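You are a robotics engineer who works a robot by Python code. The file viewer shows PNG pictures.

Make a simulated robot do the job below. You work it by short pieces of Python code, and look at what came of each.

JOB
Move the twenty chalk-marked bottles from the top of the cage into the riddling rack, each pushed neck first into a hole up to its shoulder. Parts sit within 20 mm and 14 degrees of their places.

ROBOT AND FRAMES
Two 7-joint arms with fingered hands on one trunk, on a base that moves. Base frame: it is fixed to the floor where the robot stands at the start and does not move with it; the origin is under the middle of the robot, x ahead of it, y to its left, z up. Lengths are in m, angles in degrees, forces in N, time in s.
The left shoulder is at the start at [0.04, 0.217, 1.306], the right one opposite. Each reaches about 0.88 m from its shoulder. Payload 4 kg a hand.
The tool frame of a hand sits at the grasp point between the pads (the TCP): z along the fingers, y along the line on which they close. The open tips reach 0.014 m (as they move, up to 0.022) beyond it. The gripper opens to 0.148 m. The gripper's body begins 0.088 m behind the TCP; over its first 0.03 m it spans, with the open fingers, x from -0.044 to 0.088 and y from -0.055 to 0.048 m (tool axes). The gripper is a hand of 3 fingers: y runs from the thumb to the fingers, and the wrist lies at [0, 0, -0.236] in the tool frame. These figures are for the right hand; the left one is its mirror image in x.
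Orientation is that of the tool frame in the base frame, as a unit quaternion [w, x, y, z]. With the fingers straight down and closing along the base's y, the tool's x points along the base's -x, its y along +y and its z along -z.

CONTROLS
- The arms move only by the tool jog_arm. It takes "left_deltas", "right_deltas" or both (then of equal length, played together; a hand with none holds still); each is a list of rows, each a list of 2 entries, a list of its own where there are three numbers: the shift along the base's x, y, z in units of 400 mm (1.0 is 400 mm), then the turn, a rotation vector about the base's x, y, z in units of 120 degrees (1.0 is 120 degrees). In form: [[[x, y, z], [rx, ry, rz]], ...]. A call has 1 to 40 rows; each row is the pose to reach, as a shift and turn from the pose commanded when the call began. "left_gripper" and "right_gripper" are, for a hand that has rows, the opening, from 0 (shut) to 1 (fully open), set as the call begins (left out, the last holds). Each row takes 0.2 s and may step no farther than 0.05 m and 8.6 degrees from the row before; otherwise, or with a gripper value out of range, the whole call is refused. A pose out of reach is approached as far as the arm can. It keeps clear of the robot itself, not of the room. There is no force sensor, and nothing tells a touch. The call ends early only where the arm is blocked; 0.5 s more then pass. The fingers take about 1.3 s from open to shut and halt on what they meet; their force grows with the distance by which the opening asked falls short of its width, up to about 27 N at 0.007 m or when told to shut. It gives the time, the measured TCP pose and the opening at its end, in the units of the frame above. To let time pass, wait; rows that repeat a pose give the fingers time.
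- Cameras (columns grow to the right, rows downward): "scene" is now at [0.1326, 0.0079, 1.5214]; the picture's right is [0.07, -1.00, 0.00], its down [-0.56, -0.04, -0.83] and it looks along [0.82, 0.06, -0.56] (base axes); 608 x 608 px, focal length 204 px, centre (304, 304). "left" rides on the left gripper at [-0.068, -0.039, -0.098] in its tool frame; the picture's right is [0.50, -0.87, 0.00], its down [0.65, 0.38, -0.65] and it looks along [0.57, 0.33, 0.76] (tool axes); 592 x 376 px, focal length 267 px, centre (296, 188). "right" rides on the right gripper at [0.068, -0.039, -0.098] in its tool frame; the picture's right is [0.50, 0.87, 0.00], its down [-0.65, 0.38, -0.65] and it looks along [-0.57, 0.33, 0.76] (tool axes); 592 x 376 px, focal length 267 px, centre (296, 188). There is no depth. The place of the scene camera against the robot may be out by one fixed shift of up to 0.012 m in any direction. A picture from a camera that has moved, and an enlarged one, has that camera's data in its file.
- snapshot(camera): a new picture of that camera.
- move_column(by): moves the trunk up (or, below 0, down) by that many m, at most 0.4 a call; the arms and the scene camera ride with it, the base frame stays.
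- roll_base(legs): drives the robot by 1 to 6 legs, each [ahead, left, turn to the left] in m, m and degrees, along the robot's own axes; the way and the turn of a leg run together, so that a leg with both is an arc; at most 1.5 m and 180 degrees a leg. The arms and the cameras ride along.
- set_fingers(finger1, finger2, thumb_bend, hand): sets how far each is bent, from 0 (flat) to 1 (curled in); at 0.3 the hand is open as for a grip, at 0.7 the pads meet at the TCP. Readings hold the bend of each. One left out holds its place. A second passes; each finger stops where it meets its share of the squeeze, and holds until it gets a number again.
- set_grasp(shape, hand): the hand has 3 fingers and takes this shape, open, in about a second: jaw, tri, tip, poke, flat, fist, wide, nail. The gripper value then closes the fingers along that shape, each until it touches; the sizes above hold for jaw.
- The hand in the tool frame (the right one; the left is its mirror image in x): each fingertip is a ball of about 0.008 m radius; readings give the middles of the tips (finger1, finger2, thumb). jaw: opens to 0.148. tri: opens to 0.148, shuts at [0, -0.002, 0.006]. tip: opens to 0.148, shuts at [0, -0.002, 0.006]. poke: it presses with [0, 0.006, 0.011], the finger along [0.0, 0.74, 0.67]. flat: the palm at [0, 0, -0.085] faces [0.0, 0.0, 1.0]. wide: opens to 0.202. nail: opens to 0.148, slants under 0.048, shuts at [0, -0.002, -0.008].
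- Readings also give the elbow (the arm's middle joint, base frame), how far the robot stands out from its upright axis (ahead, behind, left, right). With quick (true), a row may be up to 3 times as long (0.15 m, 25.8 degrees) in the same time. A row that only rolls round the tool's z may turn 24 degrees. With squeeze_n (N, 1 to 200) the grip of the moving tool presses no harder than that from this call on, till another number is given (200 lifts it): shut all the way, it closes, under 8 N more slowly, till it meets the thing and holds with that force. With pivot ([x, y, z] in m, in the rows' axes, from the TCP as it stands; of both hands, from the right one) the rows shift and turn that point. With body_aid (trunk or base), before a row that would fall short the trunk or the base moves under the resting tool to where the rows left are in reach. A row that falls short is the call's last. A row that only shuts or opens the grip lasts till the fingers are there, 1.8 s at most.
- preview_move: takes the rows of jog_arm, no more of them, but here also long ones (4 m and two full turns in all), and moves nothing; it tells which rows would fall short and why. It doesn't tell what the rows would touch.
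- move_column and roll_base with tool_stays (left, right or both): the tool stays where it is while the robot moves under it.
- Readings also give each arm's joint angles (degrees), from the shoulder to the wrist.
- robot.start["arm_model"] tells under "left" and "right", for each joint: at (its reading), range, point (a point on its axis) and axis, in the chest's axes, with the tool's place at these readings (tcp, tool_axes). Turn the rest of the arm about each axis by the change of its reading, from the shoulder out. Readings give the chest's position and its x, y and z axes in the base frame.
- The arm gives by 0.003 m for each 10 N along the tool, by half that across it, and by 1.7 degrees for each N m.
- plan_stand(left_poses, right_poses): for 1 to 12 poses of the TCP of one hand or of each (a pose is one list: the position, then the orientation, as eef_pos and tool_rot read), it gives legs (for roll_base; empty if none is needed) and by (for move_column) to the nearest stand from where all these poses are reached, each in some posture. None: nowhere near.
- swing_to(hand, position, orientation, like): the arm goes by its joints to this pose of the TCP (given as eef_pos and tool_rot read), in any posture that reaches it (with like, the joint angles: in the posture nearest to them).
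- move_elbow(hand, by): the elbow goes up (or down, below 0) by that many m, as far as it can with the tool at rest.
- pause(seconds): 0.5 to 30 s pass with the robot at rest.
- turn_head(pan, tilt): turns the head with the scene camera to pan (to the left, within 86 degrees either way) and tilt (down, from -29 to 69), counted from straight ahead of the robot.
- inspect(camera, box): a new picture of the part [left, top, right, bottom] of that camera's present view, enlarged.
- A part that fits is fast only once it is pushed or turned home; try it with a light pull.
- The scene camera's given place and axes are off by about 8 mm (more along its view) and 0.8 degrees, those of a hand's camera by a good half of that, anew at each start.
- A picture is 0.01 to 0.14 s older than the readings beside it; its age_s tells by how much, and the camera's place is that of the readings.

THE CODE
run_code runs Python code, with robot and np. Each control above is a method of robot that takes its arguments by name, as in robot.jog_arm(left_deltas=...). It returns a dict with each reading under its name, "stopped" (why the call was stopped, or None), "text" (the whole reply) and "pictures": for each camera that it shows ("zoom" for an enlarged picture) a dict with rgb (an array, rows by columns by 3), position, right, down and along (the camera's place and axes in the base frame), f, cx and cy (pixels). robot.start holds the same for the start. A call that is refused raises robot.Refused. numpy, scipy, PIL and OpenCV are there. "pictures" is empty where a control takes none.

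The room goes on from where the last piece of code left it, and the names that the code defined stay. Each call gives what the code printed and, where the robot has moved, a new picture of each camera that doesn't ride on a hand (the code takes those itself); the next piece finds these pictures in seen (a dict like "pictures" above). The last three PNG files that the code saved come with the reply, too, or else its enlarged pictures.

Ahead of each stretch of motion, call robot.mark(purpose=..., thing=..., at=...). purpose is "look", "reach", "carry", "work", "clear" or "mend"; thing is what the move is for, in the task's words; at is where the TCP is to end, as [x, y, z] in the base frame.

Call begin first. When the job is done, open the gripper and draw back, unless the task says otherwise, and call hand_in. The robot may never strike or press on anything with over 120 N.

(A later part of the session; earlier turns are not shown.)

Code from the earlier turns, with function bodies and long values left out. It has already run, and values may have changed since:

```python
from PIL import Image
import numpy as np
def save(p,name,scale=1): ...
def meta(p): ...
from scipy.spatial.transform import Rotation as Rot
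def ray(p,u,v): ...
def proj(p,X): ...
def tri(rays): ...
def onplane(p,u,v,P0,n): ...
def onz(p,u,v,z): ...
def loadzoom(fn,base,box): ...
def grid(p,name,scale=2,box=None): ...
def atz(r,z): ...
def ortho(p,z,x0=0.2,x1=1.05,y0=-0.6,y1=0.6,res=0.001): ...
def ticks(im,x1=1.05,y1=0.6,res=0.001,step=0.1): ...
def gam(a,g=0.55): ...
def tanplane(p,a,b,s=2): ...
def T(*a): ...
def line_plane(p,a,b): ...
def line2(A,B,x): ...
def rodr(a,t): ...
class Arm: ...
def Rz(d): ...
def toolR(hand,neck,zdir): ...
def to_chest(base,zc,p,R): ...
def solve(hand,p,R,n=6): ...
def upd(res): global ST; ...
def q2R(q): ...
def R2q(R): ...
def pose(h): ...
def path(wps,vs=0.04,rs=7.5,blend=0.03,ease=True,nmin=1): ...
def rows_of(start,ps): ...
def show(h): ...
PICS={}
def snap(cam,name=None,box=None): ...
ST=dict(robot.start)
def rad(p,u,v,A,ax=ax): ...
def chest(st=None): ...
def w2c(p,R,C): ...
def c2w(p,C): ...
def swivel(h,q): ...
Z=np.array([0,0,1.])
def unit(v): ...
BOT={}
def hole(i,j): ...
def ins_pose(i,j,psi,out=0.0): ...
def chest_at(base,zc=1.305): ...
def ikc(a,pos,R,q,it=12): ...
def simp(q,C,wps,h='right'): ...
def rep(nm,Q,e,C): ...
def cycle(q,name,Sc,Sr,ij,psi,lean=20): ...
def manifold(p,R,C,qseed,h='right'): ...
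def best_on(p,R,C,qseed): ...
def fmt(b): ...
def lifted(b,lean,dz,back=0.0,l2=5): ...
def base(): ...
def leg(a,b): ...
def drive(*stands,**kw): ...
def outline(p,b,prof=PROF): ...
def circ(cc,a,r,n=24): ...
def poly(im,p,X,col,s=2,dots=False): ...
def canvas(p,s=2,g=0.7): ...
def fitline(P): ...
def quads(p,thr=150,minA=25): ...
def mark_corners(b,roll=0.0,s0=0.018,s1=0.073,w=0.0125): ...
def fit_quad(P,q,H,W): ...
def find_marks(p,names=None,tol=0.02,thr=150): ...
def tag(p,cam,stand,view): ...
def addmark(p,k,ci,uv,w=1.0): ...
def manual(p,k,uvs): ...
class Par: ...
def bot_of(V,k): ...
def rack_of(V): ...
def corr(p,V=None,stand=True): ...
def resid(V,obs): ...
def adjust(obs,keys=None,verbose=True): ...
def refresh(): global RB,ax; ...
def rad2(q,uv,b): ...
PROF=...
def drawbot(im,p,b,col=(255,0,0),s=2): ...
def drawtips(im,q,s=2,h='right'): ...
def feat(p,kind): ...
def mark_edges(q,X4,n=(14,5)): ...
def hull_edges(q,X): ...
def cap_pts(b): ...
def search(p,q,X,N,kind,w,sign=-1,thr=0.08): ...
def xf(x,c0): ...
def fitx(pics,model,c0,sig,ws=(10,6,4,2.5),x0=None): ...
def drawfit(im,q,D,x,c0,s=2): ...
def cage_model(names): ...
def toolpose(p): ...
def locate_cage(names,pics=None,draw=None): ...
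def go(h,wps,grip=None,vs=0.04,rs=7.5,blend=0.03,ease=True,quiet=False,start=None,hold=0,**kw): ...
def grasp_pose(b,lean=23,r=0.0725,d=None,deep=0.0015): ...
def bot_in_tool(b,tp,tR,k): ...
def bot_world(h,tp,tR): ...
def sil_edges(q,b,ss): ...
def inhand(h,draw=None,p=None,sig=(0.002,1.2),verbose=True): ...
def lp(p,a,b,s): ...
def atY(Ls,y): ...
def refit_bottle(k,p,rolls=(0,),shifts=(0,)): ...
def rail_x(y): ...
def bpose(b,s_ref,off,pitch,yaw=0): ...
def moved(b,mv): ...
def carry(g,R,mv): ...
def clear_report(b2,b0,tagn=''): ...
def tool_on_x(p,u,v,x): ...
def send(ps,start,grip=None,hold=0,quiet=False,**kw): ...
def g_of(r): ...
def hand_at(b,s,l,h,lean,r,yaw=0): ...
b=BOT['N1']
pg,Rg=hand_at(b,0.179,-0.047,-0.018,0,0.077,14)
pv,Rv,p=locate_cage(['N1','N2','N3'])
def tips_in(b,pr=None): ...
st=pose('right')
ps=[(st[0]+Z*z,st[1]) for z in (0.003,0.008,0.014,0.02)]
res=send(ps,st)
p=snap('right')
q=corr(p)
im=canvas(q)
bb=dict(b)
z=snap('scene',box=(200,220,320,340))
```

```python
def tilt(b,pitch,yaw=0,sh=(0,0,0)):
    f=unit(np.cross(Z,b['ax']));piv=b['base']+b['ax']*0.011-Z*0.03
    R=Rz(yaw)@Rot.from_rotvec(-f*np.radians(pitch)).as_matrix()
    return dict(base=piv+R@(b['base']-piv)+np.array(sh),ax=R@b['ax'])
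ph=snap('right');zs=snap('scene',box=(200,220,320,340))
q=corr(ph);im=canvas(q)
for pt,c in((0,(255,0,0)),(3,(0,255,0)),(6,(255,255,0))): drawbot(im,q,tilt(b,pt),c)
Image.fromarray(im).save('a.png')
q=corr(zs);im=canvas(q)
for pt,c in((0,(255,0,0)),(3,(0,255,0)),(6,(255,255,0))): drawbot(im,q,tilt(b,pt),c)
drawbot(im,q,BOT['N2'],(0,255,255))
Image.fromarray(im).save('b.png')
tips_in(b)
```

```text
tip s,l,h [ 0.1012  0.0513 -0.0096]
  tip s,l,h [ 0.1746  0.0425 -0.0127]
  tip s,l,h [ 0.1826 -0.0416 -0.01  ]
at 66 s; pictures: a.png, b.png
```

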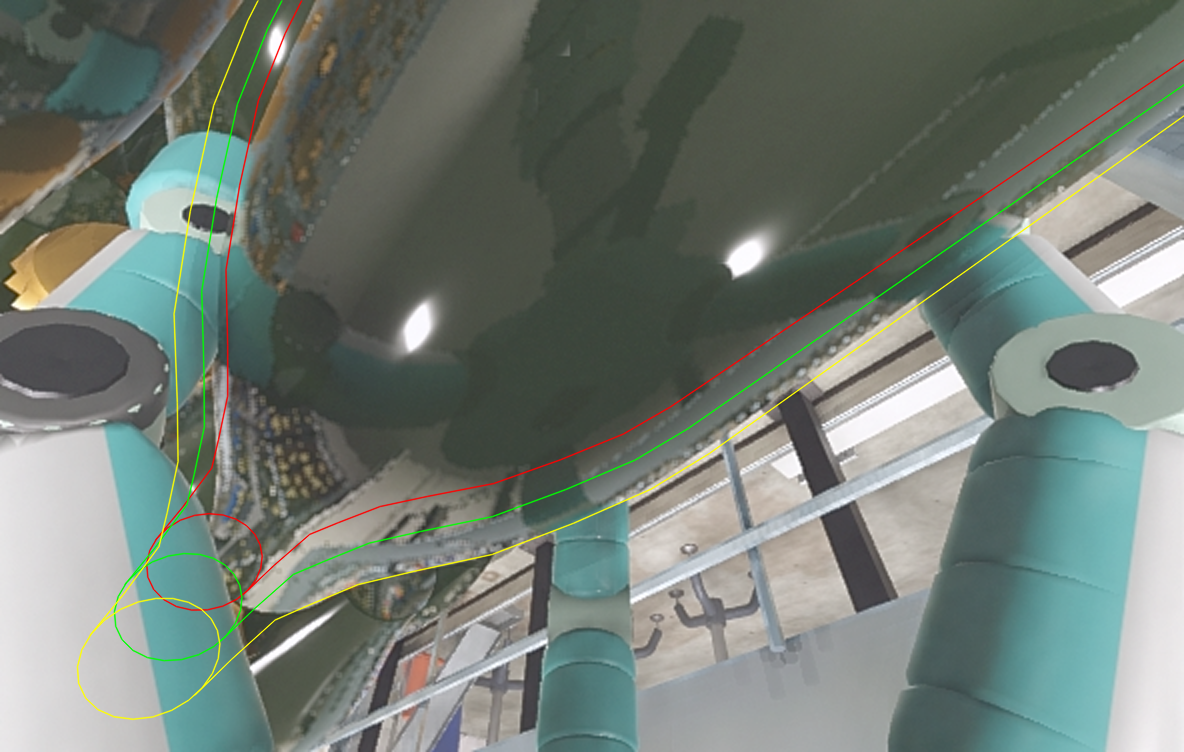

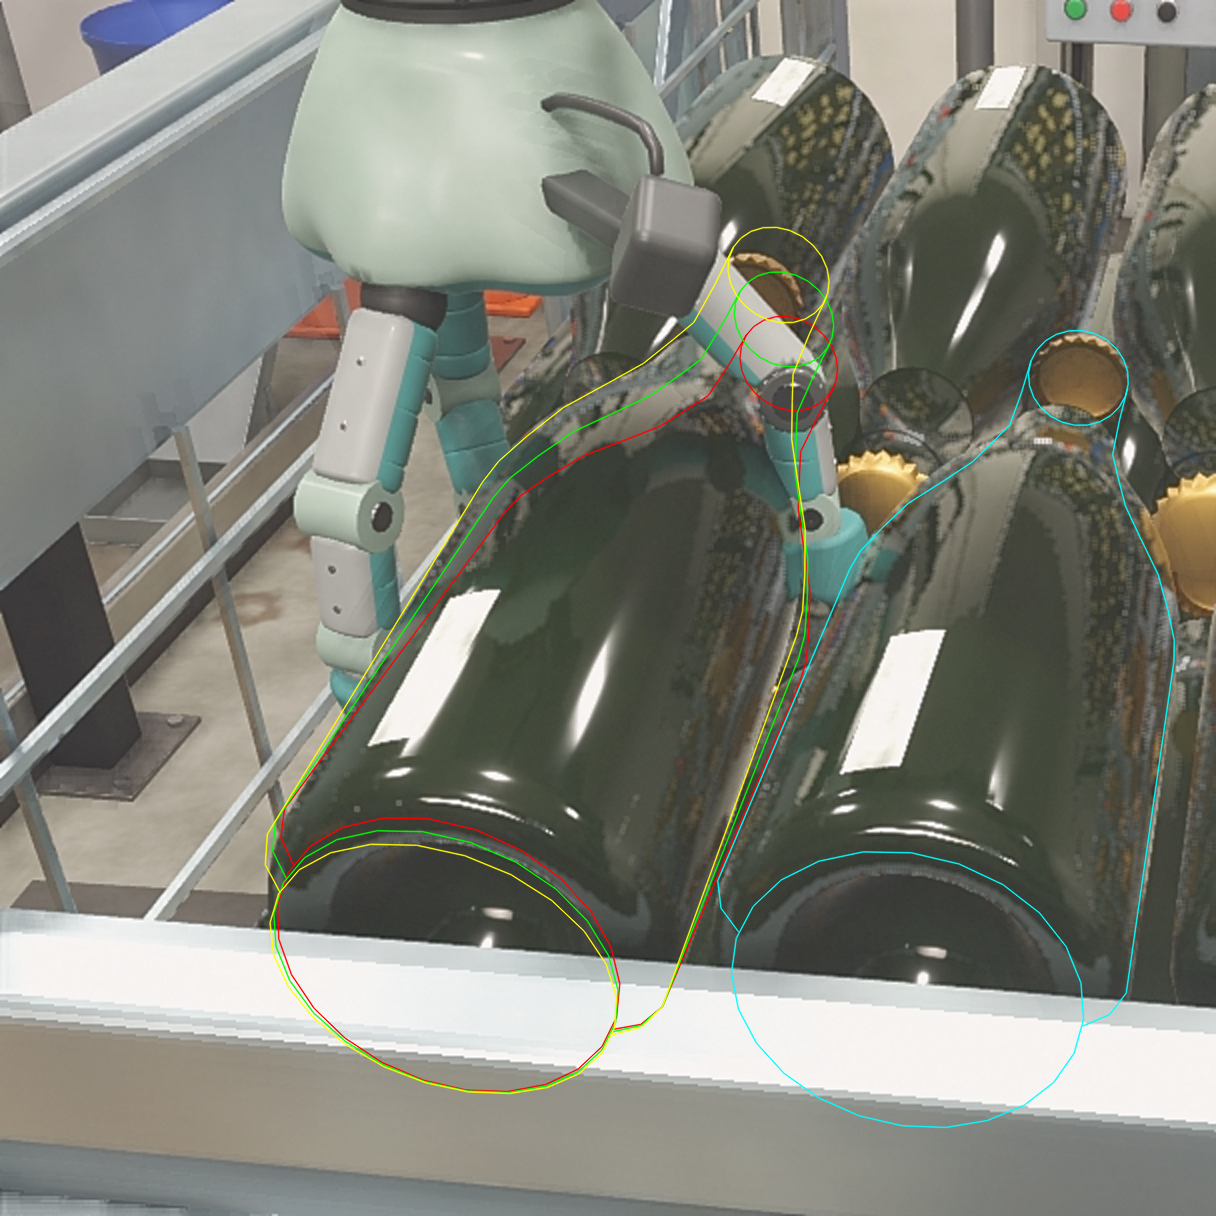

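```python
def Rx_(d): return Rot.from_rotvec([np.radians(d),0,0]).as_matrix()
def Ry_(d): return Rot.from_rotvec([0,np.radians(d),0]).as_matrix()
T0=np.diag([-1.,1,-1])
def Bframe(az,th,rho): return Rz(az)@Ry_(-th)@Rx_(-rho)     # columns: axis, left, up ; rho>0 leans the hand to the left of the neck direction
def heel_h(th):
    a=np.radians(np.linspace(10,89,80));R=0.0437
    return (R*np.cos(a)*np.cos(np.radians(th))-0.0734+np.sqrt(np.maximum(0,R*R-(0.0475-R*np.sin(a))**2))).max()-0.00001
SP=0.178
def tilt_pose(b,Pt,th,phi,rho,beta,gam,fw=0,up=0,side=0):
    az=np.degrees(np.arctan2(b['ax'][1],b['ax'][0]));B=Bframe(az+phi,th,rho)
    c=b['base']+b['ax']*(0.008+fw)+Z*(heel_h(th)-heel_h(0)+up)+unit(np.cross(Z,b['ax']))*side
    R=B@Ry_(-beta)@Rz(gam)@T0;P=c+B[:,0]*(SP-0.008)
    return P-R@Pt,R,dict(base=c-B[:,0]*0.008,ax=B[:,0])
FD=np.array([[0.866,0.5,0],[-0.866,0.5,0],[0,-1,0]])
def hand_spheres(rs):
    S=[]
    for d,r in zip(FD,rs):
        k=0.045+0.27*r;k2=0.012+0.8*r
        for rr,z,a in((r+0.002,0.003,0.011),(k2,-0.02,0.013),((k+k2)/2,-0.036,0.012),(k,-0.052,0.015),((k+0.035)/2,-0.07,0.013)): S.append(np.r_[d*rr+[0,0,z],a])
        S.append(np.r_[d*0.027+[0,0,-0.11],0.028])
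    S+=[[0,0,-0.135,0.045],[0,0,-0.17,0.04],[0,0,-0.2,0.05],[0,0,-0.24,0.07],[0.072,-0.042,-0.105,0.022]]
    return np.array(S,float)
def bot_spheres(b):
    s=np.r_[0.03,0.06,0.09,0.12,0.15,0.18,0.21,0.24,0.27,0.3]
    return np.c_[b['base']+np.outer(s,b['ax']),np.interp(s,PROF[:,0],PROF[:,1])]
def d_bot(S,b):
    w=S[:,:3]-b['base'];s=w@b['ax'];r=np.linalg.norm(w-np.outer(s,b['ax']),axis=1)
    ss=np.linspace(0,0.315,64);pr=np.interp(ss,PROF[:,0],PROF[:,1])
    d=np.sqrt((s[:,None]-ss)**2+np.maximum(r[:,None]-pr,0)**2).min(1)
    ins=(s>0)&(s<0.315)&(r<np.interp(s,PROF[:,0],PROF[:,1]));d[ins]=(r-np.interp(s,PROF[:,0],PROF[:,1]))[ins]
    return d-S[:,3]
def d_box(S,lo,hi):
    P=S[:,:3].copy();P[:,0]+=0.0243*S[:,1];P[:,1]-=0.0243*(S[:,0]-0.34)
    return np.linalg.norm(np.maximum(np.maximum(np.array(lo)-P,P-np.array(hi)),0),axis=1)-S[:,3]
BOXES=dict(front=([0.315,-0.5,0],[0.3452,0.62,1.277]),post=([0.30,0.572,0],[0.36,0.63,1.312]),left=([0.30,0.592,0],[1.0,0.63,1.377]),right=([0.30,-0.52,0],[1.0,-0.475,1.33]))
LOW=[dict(base=np.array([0.352-0.0243*y,y,1.2722-0.0734]),ax=np.array([0.9996,0.029,0])) for y in 0.5115-0.095*np.arange(11)]+[dict(base=np.array([0.872-0.0243*y,y,1.2722-0.0734]),ax=-np.array([0.9996,0.029,0])) for y in 0.5735-0.095*np.arange(11)]
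LEFT=set(BOT.keys())
def cage_clear(p,R,rs,bb=None,skip=()):
    H=hand_spheres(rs);S=np.c_[p+H[:,:3]@R.T,H[:,3]];o={}
    for k,(lo,hi) in BOXES.items(): o[k]=d_box(S,lo,hi).min()
    o['low']=min(d_bot(S,l).min() for l in LOW if abs(l['base'][1]-p[1])<0.4)
    o['top']=min([d_bot(S,BOT[k]).min() for k in LEFT if k not in skip and abs(BOT[k]['base'][1]-p[1])<0.4]+[1])
    if bb is not None:
        Sb=bot_spheres(bb);o['b_top']=min([d_bot(Sb,BOT[k]).min() for k in LEFT if k not in skip and abs(BOT[k]['base'][1]-p[1])<0.4]+[1]);o['b_side']=min(d_box(Sb,*BOXES[k]).min() for k in('left','right','post'))
        rim=np.c_[circ(bb['base']+bb['ax']*0.002,bb['ax'],0.04),np.zeros(len(circ(bb['base'],bb['ax'],0.04)))];o['b_rail']=d_box(rim,*BOXES['front']).min()
    return {k:int(round(v*1000)) for k,v in o.items()}
tp,tR=pose('right');bn=tilt(b,4.3,0.8)
Pt=tR.T@(bn['base']+bn['ax']*SP-tp);print('pinch point in tool',Pt)
print(LEFT)
rs=[0.066,0.015,0.076]
p_,R_,bb=tilt_pose(b,Pt,4.3,0.8,0,-4.3,13.2);print(p_,tp,np.degrees(Rot.from_matrix(R_@tR.T).as_rotvec()))
for th,phi,rho in[(15,0,0),(30,0,20),(30,0,40),(45,0,30),(45,0,50),(45,20,50),(45,-20,60),(60,0,45),(60,30,60),(60,60,80),(70,60,80),(55,45,60),(50,0,70),(60,0,70)]:
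    p_,R_,bb=tilt_pose(b,Pt,th,phi,rho,5,14,fw=0.04*min(1,th/45))
    print(th,phi,rho,p_.round(3),'z',R_[:,2].round(2),cage_clear(p_,R_,rs,bb,('N1',)))
```

```text
pinch point in tool [-0.0033 -0.0315 -0.0162]
{'F3', 'F8', 'N1', 'F6', 'F7', 'F10', 'N3', 'N6', 'N2', 'F4', 'N4', 'N9', 'F2', 'N8', 'N5', 'F9', 'F1', 'F5', 'N7', 'N10'}
[0.4953 0.5008 1.2686] [0.4931 0.5008 1.2686] [-0.3405 -0.047   0.0796]
15 0 0 [0.51  0.499 1.296] z [ 0.34  0.01 -0.94] {'front': 97, 'post': 92, 'left': 48, 'right': 883, 'low': 17, 'top': 9, 'b_top': 8, 'b_side': 67, 'b_rail': 9}
30 0 20 [0.516 0.491 1.325] z [ 0.55 -0.32 -0.77] {'front': 103, 'post': 93, 'left': 33, 'right': 880, 'low': 27, 'top': 31, 'b_top': 8, 'b_side': 69, 'b_rail': 16}
30 0 40 [0.519 0.481 1.32 ] z [ 0.48 -0.63 -0.62] {'front': 105, 'post': 90, 'left': -6, 'right': 883, 'low': 22, 'top': 27, 'b_top': 8, 'b_side': 69, 'b_rail': 16}
45 0 30 [0.512 0.486 1.354] z [ 0.69 -0.48 -0.55] {'front': 98, 'post': 86, 'left': 22, 'right': 882, 'low': 45, 'top': 57, 'b_top': 8, 'b_side': 73, 'b_rail': 14}
45 0 50 [0.515 0.475 1.351] z [ 0.54 -0.75 -0.39] {'front': 95, 'post': 72, 'left': -12, 'right': 888, 'low': 45, 'top': 54, 'b_top': 8, 'b_side': 73, 'b_rail': 14}
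45 20 50 [0.503 0.522 1.351] z [ 0.76 -0.52 -0.39] {'front': 88, 'post': 56, 'left': -18, 'right': 929, 'low': 38, 'top': 61, 'b_top': 13, 'b_side': 47, 'b_rail': 11}
45 -20 60 [0.509 0.422 1.351] z [ 0.12 -0.95 -0.29] {'front': 103, 'post': 86, 'left': -23, 'right': 860, 'low': 38, 'top': 9, 'b_top': 0, 'b_side': 77, 'b_rail': 11}
60 0 45 [0.486 0.477 1.377] z [ 0.67 -0.68 -0.28] {'front': 77, 'post': 62, 'left': -2, 'right': 888, 'low': 62, 'top': 64, 'b_top': 8, 'b_side': 71, 'b_rail': 6}
60 30 60 [0.471 0.523 1.377] z [ 0.86 -0.48 -0.17] {'front': 68, 'post': 35, 'left': -23, 'right': 932, 'low': 57, 'top': 77, 'b_top': 14, 'b_side': 48, 'b_rail': 5}
60 60 80 [0.439 0.555 1.378] z [ 0.96 -0.29 -0.01] {'front': 48, 'post': 13, 'left': -43, 'right': 963, 'low': 61, 'top': 99, 'b_top': 18, 'b_side': 21, 'b_rail': 4}
70 60 80 [0.428 0.535 1.39 ] z [ 0.96 -0.3   0.02] {'front': 52, 'post': 21, 'left': -26, 'right': 940, 'low': 69, 'top': 88, 'b_top': 15, 'b_side': 42, 'b_rail': 3}
55 45 60 [0.46  0.553 1.369] z [ 0.94 -0.26 -0.21] {'front': 61, 'post': 27, 'left': -24, 'right': 957, 'low': 53, 'top': 90, 'b_top': 17, 'b_side': 23, 'b_rail': 5}
50 0 70 [0.507 0.463 1.361] z [ 0.34 -0.93 -0.15] {'front': 85, 'post': 59, 'left': -37, 'right': 900, 'low': 52, 'top': 37, 'b_top': 8, 'b_side': 72, 'b_rail': 10}
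60 0 70 [0.487 0.463 1.377] z [ 0.37 -0.93 -0.09] {'front': 73, 'post': 47, 'left': -31, 'right': 901, 'low': 63, 'top': 41, 'b_top': 8, 'b_side': 71, 'b_rail': 6}
at 66 s; pictures: none, as the robot has not moved
```

```python
st=pose('right')
wps=[tilt_pose(b,Pt,th,0.5,rho,be,14,fw=fw)[:2] for th,rho,be,fw in[(10,0,0,0.0),(18,8,5,0.008)]]
ps=path([st]+wps,vs=0.02,rs=5)
print(len(ps),[min(cage_clear(p_,R_,rs,None,('N1',)).values()) for p_,R_ in ps])
robot.mark(purpose='carry',thing='first chalk-marked bottle',at=wps[-1][0].tolist())
res=send(ps,st)
bb=tilt_pose(b,Pt,18,0.5,8,5,14,fw=0.008)[2]
def look(bb,box=(190,190,330,330)):
    ph=snap('right');q=corr(ph);im=canvas(q);drawbot(im,q,bb);Image.fromarray(im).save('a.png')
    zs=snap('scene',box=box);q=corr(zs);im=canvas(q);drawbot(im,q,bb);Image.fromarray(im).save('b.png');return ph,zs
ph,zs=look(bb);tips_in(bb)
```

```text
6 [3, 3, 5, 9, 14, 16]
t 68.0 p [0.4999 0.4984 1.3056] err mm [-3.9  1.   5.6] deg [-0.3 -0.2 -0. ] J [ 126   32 -116   82 -124  121  126] elbow z 1.5118 w 0.1027 bend [0.39, 0.72, 0.45] tips [[55, 34, 6], [-3, 2, 5], [0, -70, 8]]
  tip s,l,h [ 0.1062  0.0465 -0.0291]
  tip s,l,h [ 0.1694  0.0304 -0.0194]
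  tip s,l,h [ 0.1847 -0.04   -0.0116]
at 68 s; pictures: scene, a.png, b.png
```

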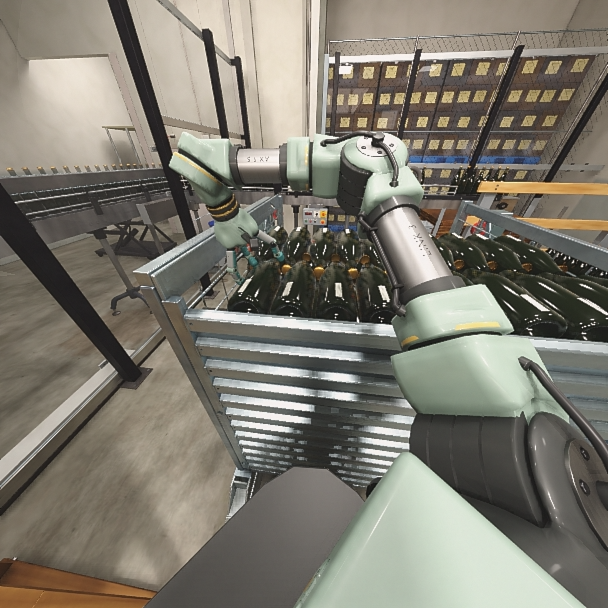

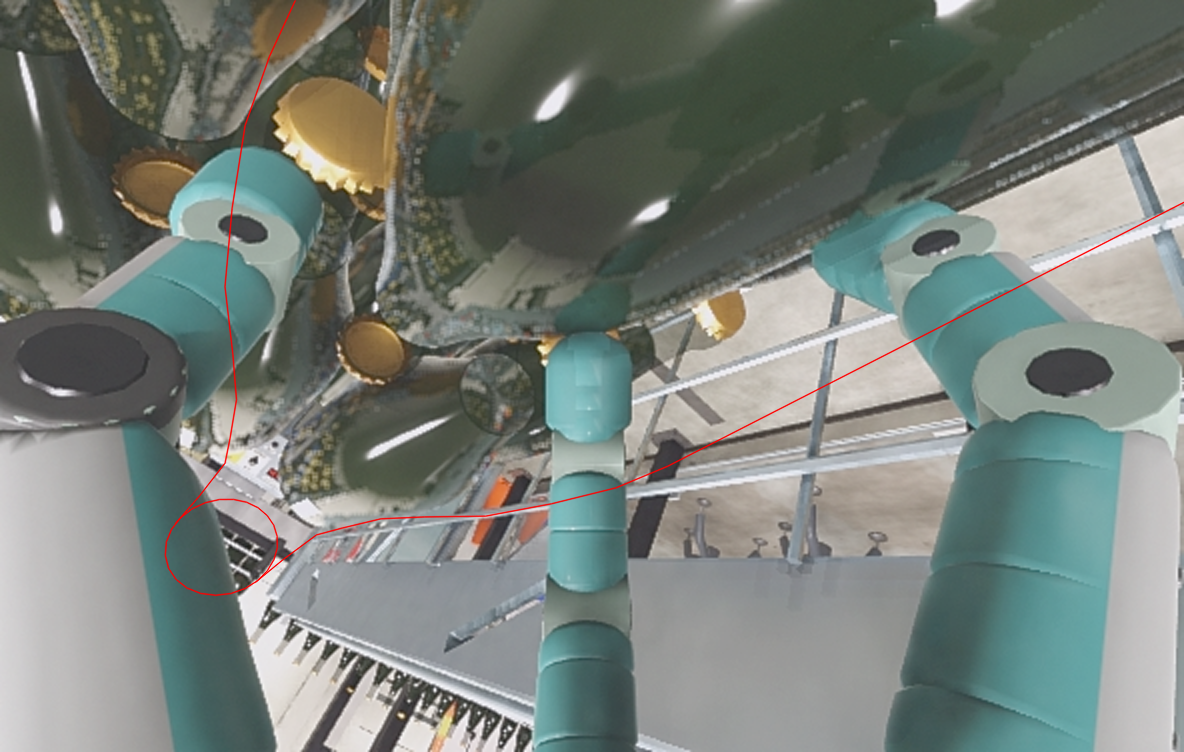

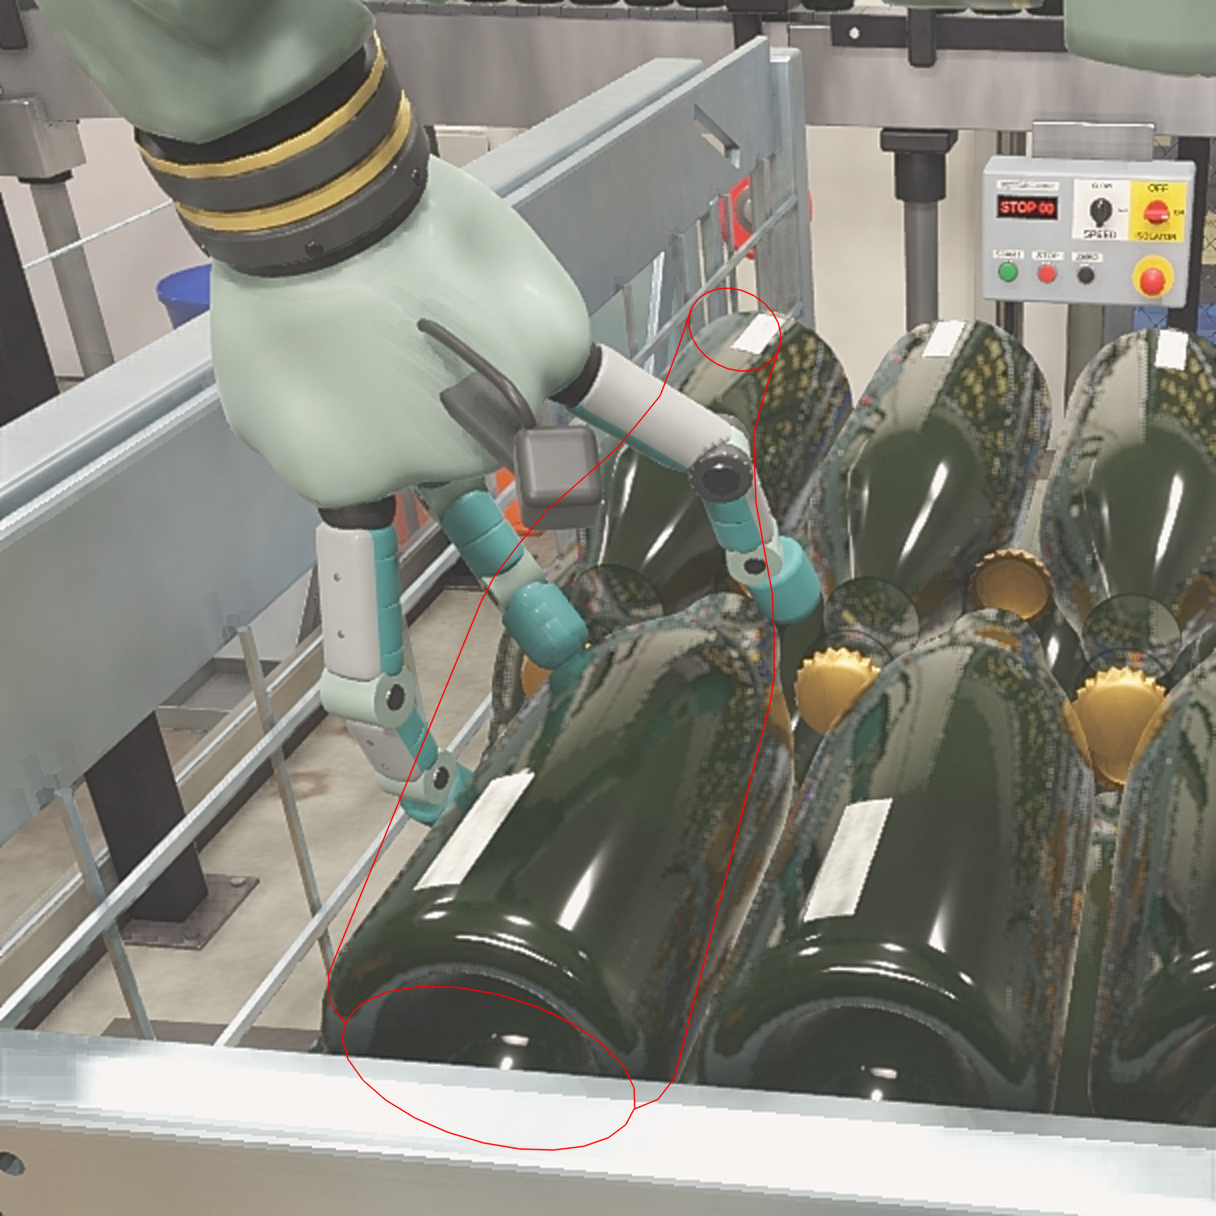

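```python
r_=robot.snapshot(camera='right');print(r_['text']);print([k for k in r_.keys()])
print(ST['text'])
print(robot.start.keys())
z=snap('scene',box=(225,215,305,295));q=corr(z);im=canvas(q);Image.fromarray(im).save('b.png')
```

```text
taken
['stopped', 'text', 'taken', 'pictures']
clock: 68.0
left_eef_pos: [-0.1787, 0.718, 1.4793]
left_tool_rot: [0.0, 0.967, -0.256, 0.0]
left_gripper_width: 0.1478
left_shape: jaw
left_bend: [0.3, 0.3, 0.3]
left_fingertips: [[-0.0712, 0.0406, 0.006], [0.071, 0.04, 0.0064], [-0.0005, -0.082, 0.0051]]
left_joint angles: [167.4, 52.7, -123.7, 94.9, -118.5, 163.9, -24.1]
left_elbow: [-0.4085, 0.6503, 1.5683]
right_eef_pos: [0.4999, 0.4984, 1.3056]
right_tool_rot: [0.192, -0.13, 0.968, -0.092]
right_gripper_width: 0.1027
right_shape: fingers
right_bend: [0.39, 0.72, 0.45]
right_fingertips: [[0.0546, 0.0345, 0.0062], [-0.0029, 0.0023, 0.0047], [-0.0003, -0.0701, 0.0085]]
right_joint angles: [125.5, 32.0, -116.1, 82.4, -124.5, 120.8, 125.5]
right_elbow: [0.3953, 0.2429, 1.5118]
right joints allow a turn about the tool's z of: [70.0, -300.0]
trunk travel left (down, up): [-0.506, 0.0]
robot x, y, heading: [-0.101, 0.252, 50.4]
stands out: [0.617, 0.276, 0.572, 0.466]
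chest position: [-0.0987, 0.2562, 1.3333]
chest axes: [[0.6393, 0.769, -0.0043], [-0.769, 0.6393, -0.0007], [0.0022, 0.0038, 1.0]]
head pan, tilt: [-42.1, 36.0]
dict_keys(['stopped', 'text', 'clock', 'left_eef_pos', 'left_tool_rot', 'left_gripper_width', 'left_shape', 'left_bend', 'left_fingertips', 'left_joint angles', 'left_elbow', 'right_eef_pos', 'right_tool_rot', 'right_gripper_width', 'right_shape', 'right_bend', 'right_fingertips', 'right_joint angles', 'right_elbow', 'trunk travel left (down, up)', 'robot x, y, heading', 'stands out', 'chest position', 'chest axes', 'head pan, tilt', 'pictures', 'arm_model'])
at 68 s; pictures: b.png
```

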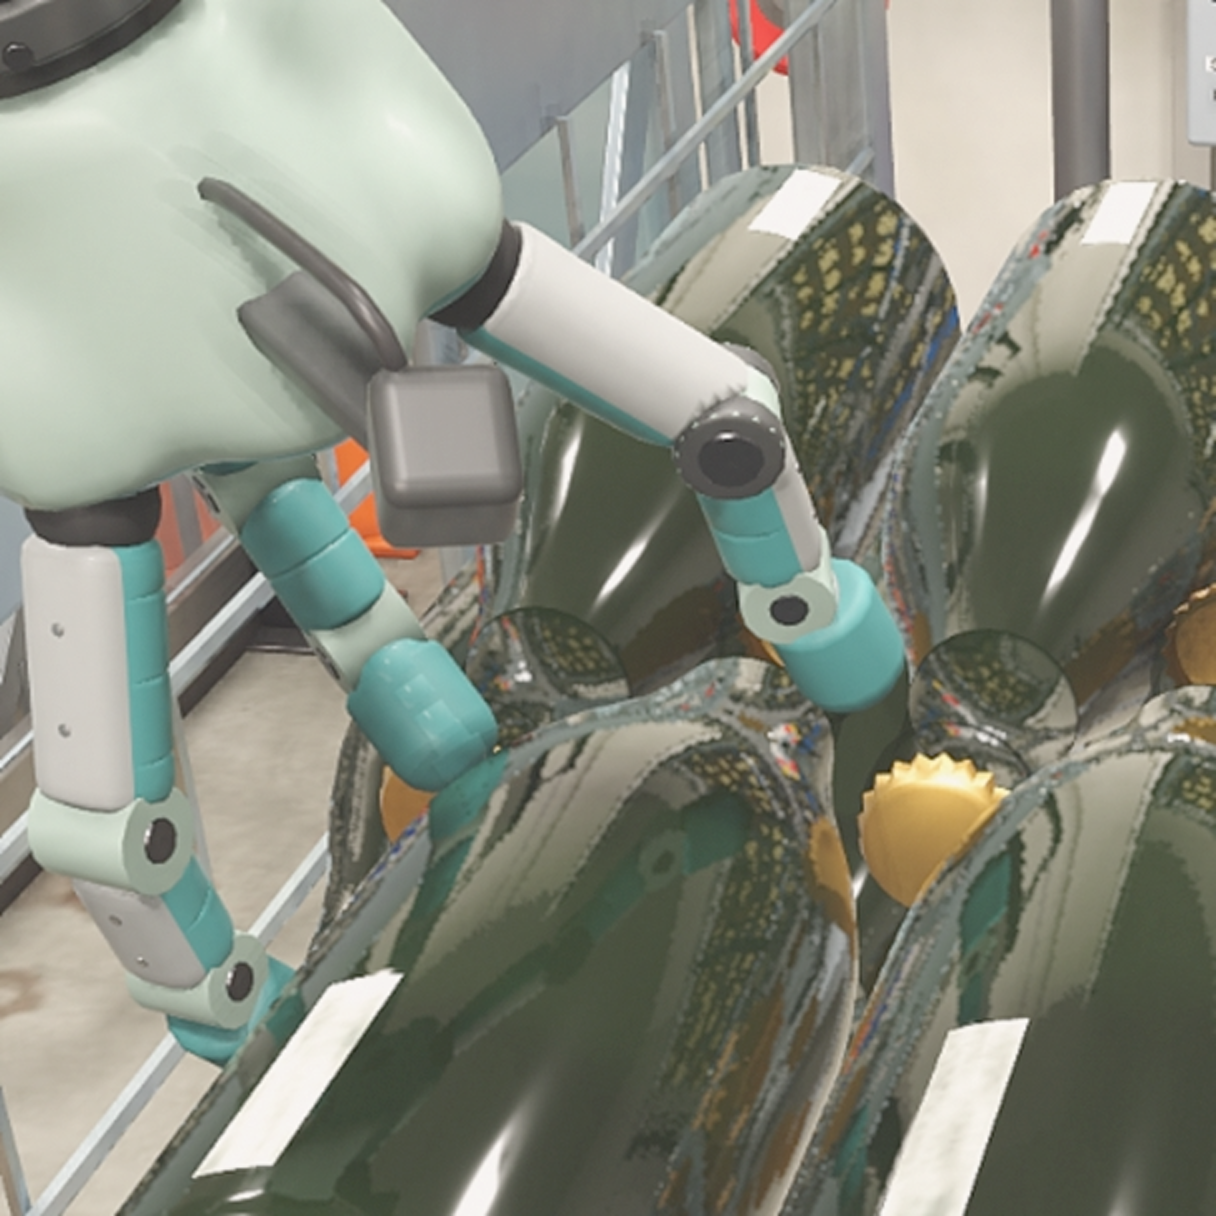

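```python
res=upd(robot.pause(seconds=0.5));print(ST['clock'],ST['right_bend'],ST['right_fingertips'],pose('right')[0]);tips_in(b)
ph=snap('right');q=corr(ph);im=canvas(q);drawbot(im,q,b);drawtips(im,q);Image.fromarray(im).save('a.png')
z=snap('scene',box=(225,215,305,295));q=corr(z);im=canvas(q);drawbot(im,q,b);drawtips(im,q);Image.fromarray(im).save('b.png')
```

```text
68.5 [0.32, 0.72, 0.45] [[0.0705, 0.0363, 0.0036], [-0.0029, 0.0023, 0.0047], [-0.0003, -0.0701, 0.0085]] [0.5003 0.4998 1.3058]
  tip s,l,h [ 0.1029  0.0474 -0.0025]
  tip s,l,h [0.1757 0.0332 0.0299]
  tip s,l,h [ 0.1879 -0.0373  0.0416]
at 68 s; pictures: scene, a.png, b.png
```

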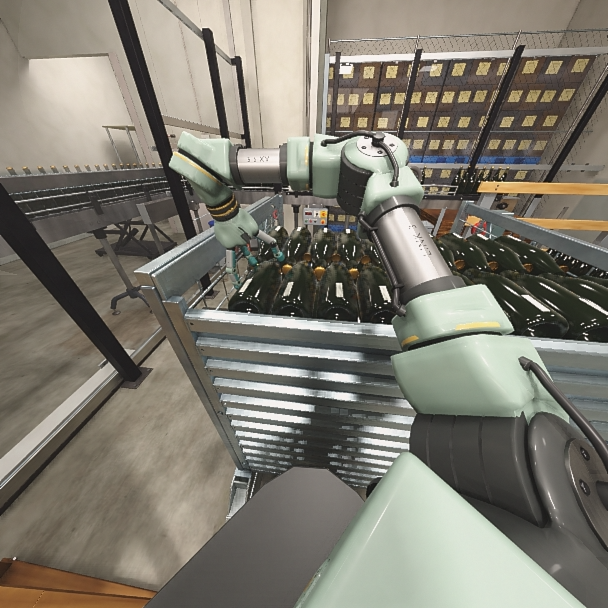

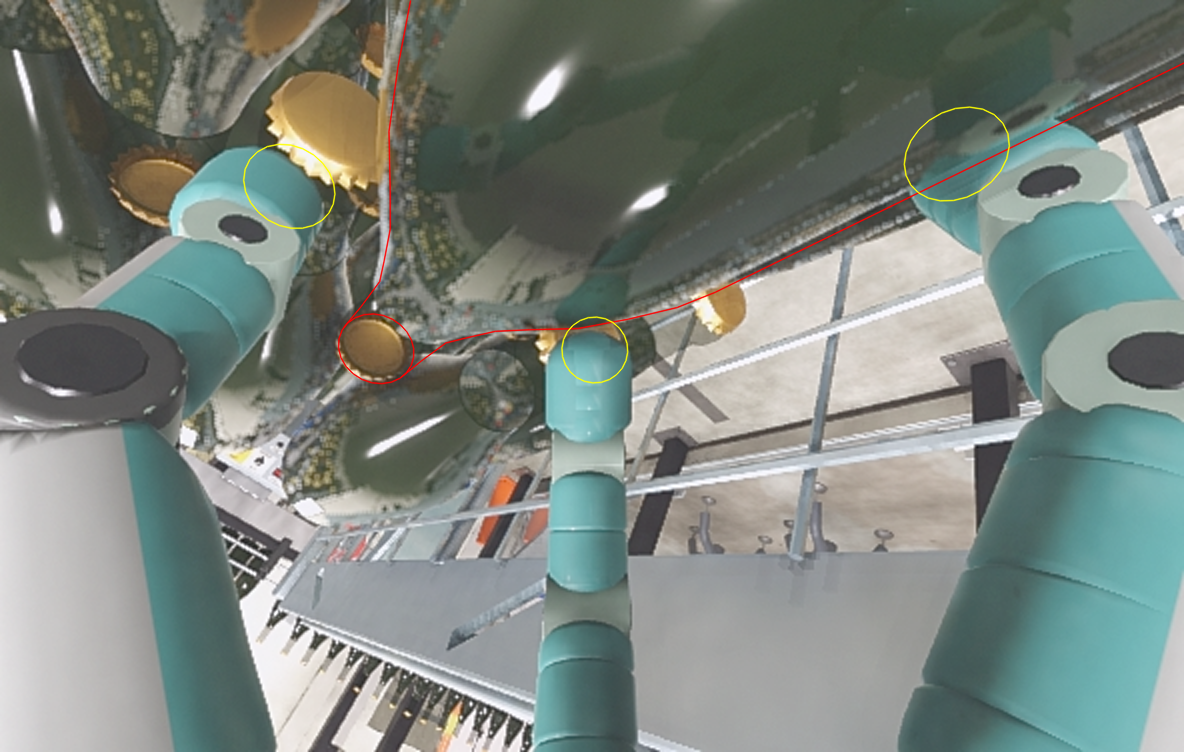

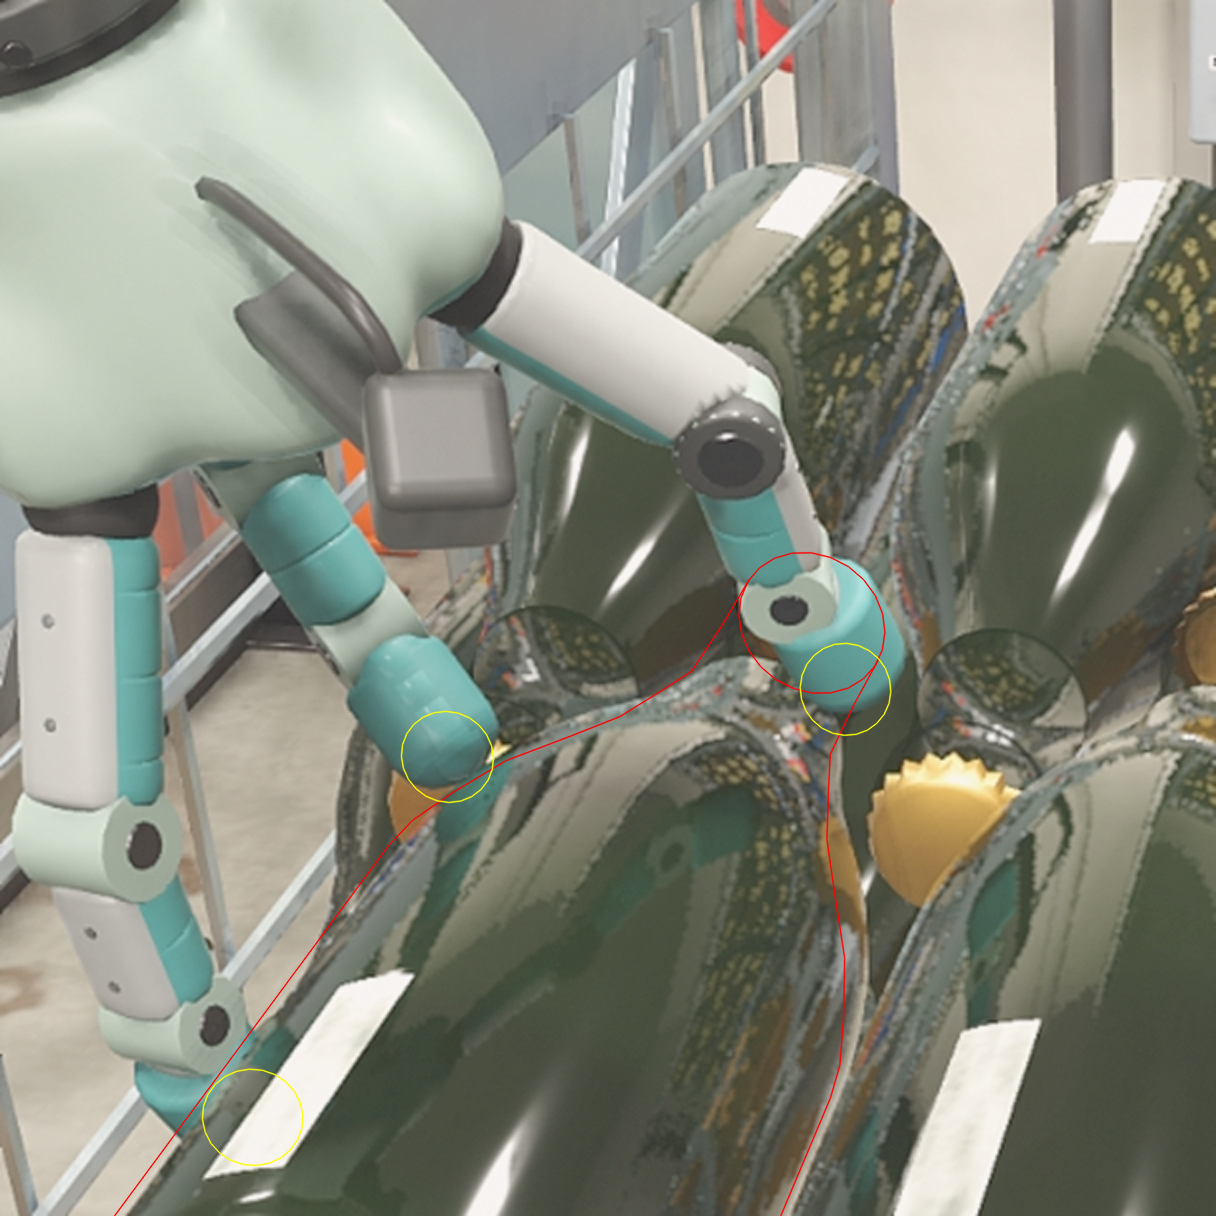

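```python
pl=snap('left');im=canvas(pl);drawtips(im,pl,h='left');Image.fromarray(im).save('a.png')
print(list(PICS.keys()))
for k,v in PICS.items():
    s_=v.get('st',{})
    print(k,v['cam'],s_.get('clock'),s_.get('right_shape'),s_.get('right_bend'),s_.get('right_fingertips'))
```

```text
['L1', 'R1', 'S2', 'L2', 'ZRa', 'ZRb', 'R2', 'R3', 'R4', 'R5', 'R6', 'R7', 'R11', 'R14', 'pre']
L1 left 6.3 jaw [0.3, 0.3, 0.3] [[0.0708, 0.0418, 0.0061], [-0.0707, 0.0413, 0.0055], [-0.0005, -0.0813, 0.0065]]
R1 right 12.8 jaw [0.3, 0.3, 0.3] [[0.0708, 0.0418, 0.0061], [-0.0707, 0.0413, 0.0055], [-0.0005, -0.0813, 0.0065]]
S2 scene 12.8 jaw [0.3, 0.3, 0.3] [[0.0708, 0.0418, 0.0061], [-0.0707, 0.0413, 0.0055], [-0.0005, -0.0813, 0.0065]]
L2 left 12.8 jaw [0.3, 0.3, 0.3] [[0.0708, 0.0418, 0.0061], [-0.0707, 0.0413, 0.0055], [-0.0005, -0.0813, 0.0065]]
ZRa right 12.8 jaw [0.3, 0.3, 0.3] [[0.0708, 0.0418, 0.0061], [-0.0707, 0.0413, 0.0055], [-0.0005, -0.0813, 0.0065]]
ZRb right 12.8 jaw [0.3, 0.3, 0.3] [[0.0708, 0.0418, 0.0061], [-0.0707, 0.0413, 0.0055], [-0.0005, -0.0813, 0.0065]]
R2 right 15.9 jaw [0.34, 0.34, 0.34] [[0.0651, 0.0362, 0.0065], [-0.0644, 0.0371, 0.0064], [0.001, -0.0747, 0.0063]]
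R3 right 18.1 jaw [0.34, 0.34, 0.34] [[0.0651, 0.0362, 0.0065], [-0.0644, 0.0371, 0.0064], [0.001, -0.0747, 0.0063]]
R4 right 21.0 jaw [0.49, 0.49, 0.36] [[0.0404, 0.0245, 0.0055], [-0.0404, 0.0237, 0.0058], [0.0001, -0.0761, 0.006]]
R5 right 22.5 jaw [0.54, 0.54, 0.37] [[0.0319, 0.0208, 0.0068], [-0.0312, 0.0212, 0.0058], [0.0, -0.0753, 0.0057]]
R6 right 27.7 jaw [0.74, 0.74, 0.56] [[0.0045, -0.0073, 0.002], [-0.0044, -0.007, 0.0023], [0.0003, -0.0257, 0.0006]]
R7 right 28.8 jaw [0.32, 0.33, 0.36] [[0.0665, 0.0393, 0.0049], [-0.0665, 0.0389, 0.0052], [0.0003, -0.0758, 0.0057]]
R11 right 34.4 jaw [0.52, 0.52, 0.4] [[0.0349, 0.0241, 0.0068], [-0.0351, 0.0247, 0.006], [0.0006, -0.0728, 0.0054]]
R14 right 39.5 jaw [0.3, 0.3, 0.3] [[0.0713, 0.0413, 0.0071], [-0.0709, 0.0414, 0.0056], [0.0007, -0.0816, 0.0058]]
pre right 64.4 fingers [0.38, 0.61, 0.35] [[0.0587, 0.034, 0.0058], [-0.019, 0.0115, 0.008], [-0.0012, -0.0788, 0.0042]]
at 68 s; pictures: a.png
```

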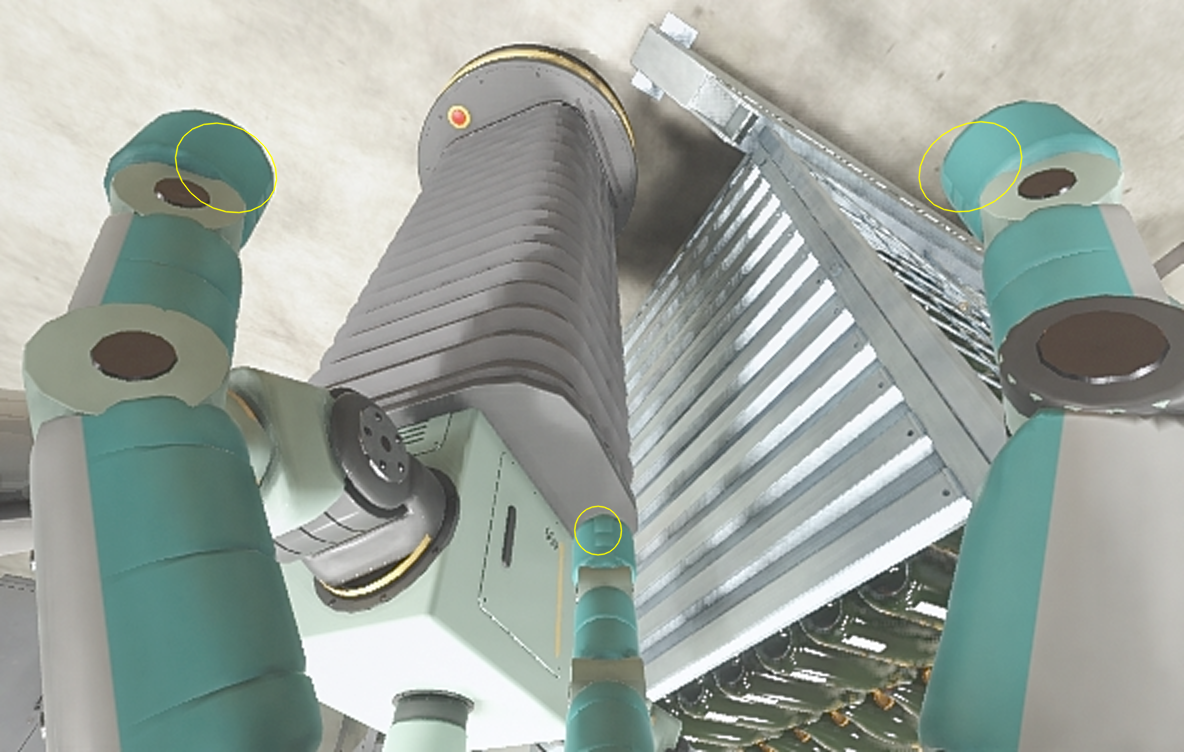

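```python
def knuck(px,d,cam,off):
    # tool-frame ray
    sx=1 if cam=='right' else -1
    o=np.array([0.068*sx,-0.039,-0.098])
    if cam=='right': rt,dn,al=np.array([0.5,0.866,0]),np.array([-0.654,0.377,-0.656]),np.array([-0.568,0.328,0.755])
    else: rt,dn,al=np.array([0.5,-0.866,0]),np.array([0.654,0.377,-0.656]),np.array([0.568,0.328,0.755])
    v=al+rt*(px[0]/2-296)/267+dn*(px[1]/2-188)/267
    n=np.cross(Z,d);n*=np.sign(n@o);t=(off-n@o)/(n@v);X=o+v*t
    return np.array([X@d,X[2]])*1000
th_=FD[2];f1=FD[0];f1l=FD[1]
for nm,cam,d,a_,b_,tip in[('L th .30','left',th_,(1102,345),(1046,184),(82,6)),('L f .30','left',f1l,(133,356),(182,192),(82,6)),
  ('th .33','right',th_,(57,358),(162,202),(77,6.3)),('th .35','right',th_,(58,358),(175,210),(78.8,4.2)),('th .36','right',th_,(62,357),(205,217),(76,6)),('th .45','right',th_,(82,358),(243,229),(70.1,8.5)),
  ('f1 .32','right',f1,(1095,362),(1012,200),(79,6.2)),('f1 .39','right',f1,(1070,370),(936,241),(64.6,6.2))]:
    A=knuck(a_,d,cam,0.012);B=knuck(b_,d,cam,0.010);T=np.array(tip)
    an=lambda u:np.degrees(np.arctan2(u[0],u[1]))
    print(nm,A.round(1),B.round(1),T,'len',np.linalg.norm(B-A).round(1),np.linalg.norm(T-B).round(1),'ang',an(B-A).round(0),an(T-B).round(0))
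```

```text
L th .30 [ 68.  -53.9] [ 80.6 -22.2] [82  6] len 34.2 28.2 ang 22.0 3.0
L f .30 [ 64.1 -53.3] [ 76.5 -20. ] [82  6] len 35.6 26.6 ang 21.0 12.0
th .33 [ 68.5 -56.4] [ 76.7 -23.8] [77.   6.3] len 33.6 30.1 ang 14.0 1.0
th .35 [ 68.5 -56.4] [ 74.7 -24.3] [78.8  4.2] len 32.7 28.8 ang 11.0 8.0
th .36 [ 68.3 -56.1] [ 71.5 -23.1] [76  6] len 33.2 29.4 ang 5.0 9.0
th .45 [ 67.  -55.5] [ 66.7 -22.1] [70.1  8.5] len 33.4 30.8 ang -0.0 6.0
f1 .32 [ 66.6 -55.9] [ 76.4 -22.8] [79.   6.2] len 34.5 29.1 ang 17.0 5.0
f1 .39 [ 64.4 -55.8] [ 65.3 -24.6] [64.6  6.2] len 31.2 30.8 ang 2.0 -1.0
at 68 s; pictures: none, as the robot has not moved
```

```python
def disp(b,dl,dh,yaw=0,pitch=0,fw=0,s0=0.115):
    f=unit(np.cross(Z,b['ax']));c=b['base']+b['ax']*(s0+fw)+f*dl+Z*dh
    a=Rz(yaw)@Rot.from_rotvec(-f*np.radians(pitch)).apply(b['ax']);return dict(base=c-a*s0,ax=a)
def hand_on(b,s,l,h,lean,r,yaw=0):
    az=np.degrees(np.arctan2(b['ax'][1],b['ax'][0]));B=Bframe(az,np.degrees(np.arcsin(b['ax'][2])),0)
    R=B@Rx_(-lean)@Rz(yaw)@T0
    return b['base']+B@np.array([s,l,h])-R@np.array([0,-r-0.003,-0.0015]),R
print(np.abs(hand_on(b,.1,-.0475,.025,22,.074)[0]-hand_at(b,.1,-.0475,.025,22,.074)[0]).max())
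pv,Rv,p=locate_cage(['N2','N3','F1','F2','F3'],draw='a.png')
def tipsof(b,p_,R_,rs):
    f=unit(np.cross(Z,b['ax']));u=np.cross(b['ax'],f)
    return np.array([[(p_+R_@(d*r+[0,0,0.006])-b['base'])@v for v in(b['ax'],f,u)] for d,r in zip(FD,rs)]).round(4)
pn,Rn=hand_on(b,0.10,-0.0475,0.0255,22,0.074)
print(tipsof(b,pn,Rn,[.074]*3),tipsof(b,pn,Rn,[.054,.054,.074]),cage_clear(pn,Rn,[.074]*3,None,('N1',)))
p1,R1=hand_on(b,0.165,-0.036,0.056,12,0.074,8);R1=Rot.from_rotvec(-unit(np.cross(Z,b['ax']))*np.radians(12)).as_matrix()@R1
p2,R2=hand_on(b,0.10,-0.044,0.042,22,0.074)
ps=path([(pv,Rv),(pv+np.array([-0.012,0.008,0.008]),Rv),(p2,R2)],vs=0.02,rs=6,blend=0.008)
for p_,R_ in ps:
    H=hand_spheres([.074]*3);S=np.c_[p_+H[:,:3]@R_.T,H[:,3]]
    print(tipsof(b,p_,R_,[.074]*3).tolist(),int(d_bot(S,b).min()*1000),min(cage_clear(p_,R_,[.074]*3,None,('N1',)).items(),key=lambda t:t[1]))
```

```text
0.0
cage shift mm [-0.5 -0.3  0. ] [-0.01 -0.   -0.04] sd [0.9 0.7 0.9] n 79 | tool seen [0.5016 0.4986 1.3062] cam-given [0.5012 0.4982 1.3062] read [0.5003 0.4998 1.3058]
[[ 0.0359  0.0554 -0.0242]
 [ 0.1641  0.0554 -0.0242]
 [ 0.1    -0.0475  0.0174]] [[ 0.0532  0.0461 -0.0204]
 [ 0.1468  0.0461 -0.0204]
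 [ 0.1    -0.0475  0.0174]] {'front': 19, 'post': 27, 'left': 11, 'right': 880, 'low': -2, 'top': -3}
[[0.1044, 0.0525, 0.0021], [0.2199, 0.085, 0.0471], [0.1825, -0.0375, 0.0493]] 0 ('low', 23)
[[0.0893, 0.0565, 0.0039], [0.2081, 0.0852, 0.0424], [0.1657, -0.0356, 0.0499]] 3 ('left', 23)
[[0.0768, 0.0568, 0.0015], [0.1993, 0.0799, 0.0313], [0.1509, -0.0379, 0.046]] 3 ('top', 20)
[[0.0647, 0.0572, -0.001], [0.1899, 0.0742, 0.0201], [0.1361, -0.0399, 0.0423]] 4 ('top', 16)
[[0.0529, 0.0578, -0.0036], [0.18, 0.0683, 0.009], [0.1215, -0.0418, 0.0388]] 4 ('top', 13)
[[0.0415, 0.0585, -0.0063], [0.1695, 0.0621, -0.0021], [0.1071, -0.0433, 0.0355]] 4 ('top', 10)
[[0.0359, 0.0589, -0.0077], [0.1641, 0.0589, -0.0077], [0.1, -0.044, 0.0339]] 3 ('top', 8)
at 68 s; pictures: a.png
```

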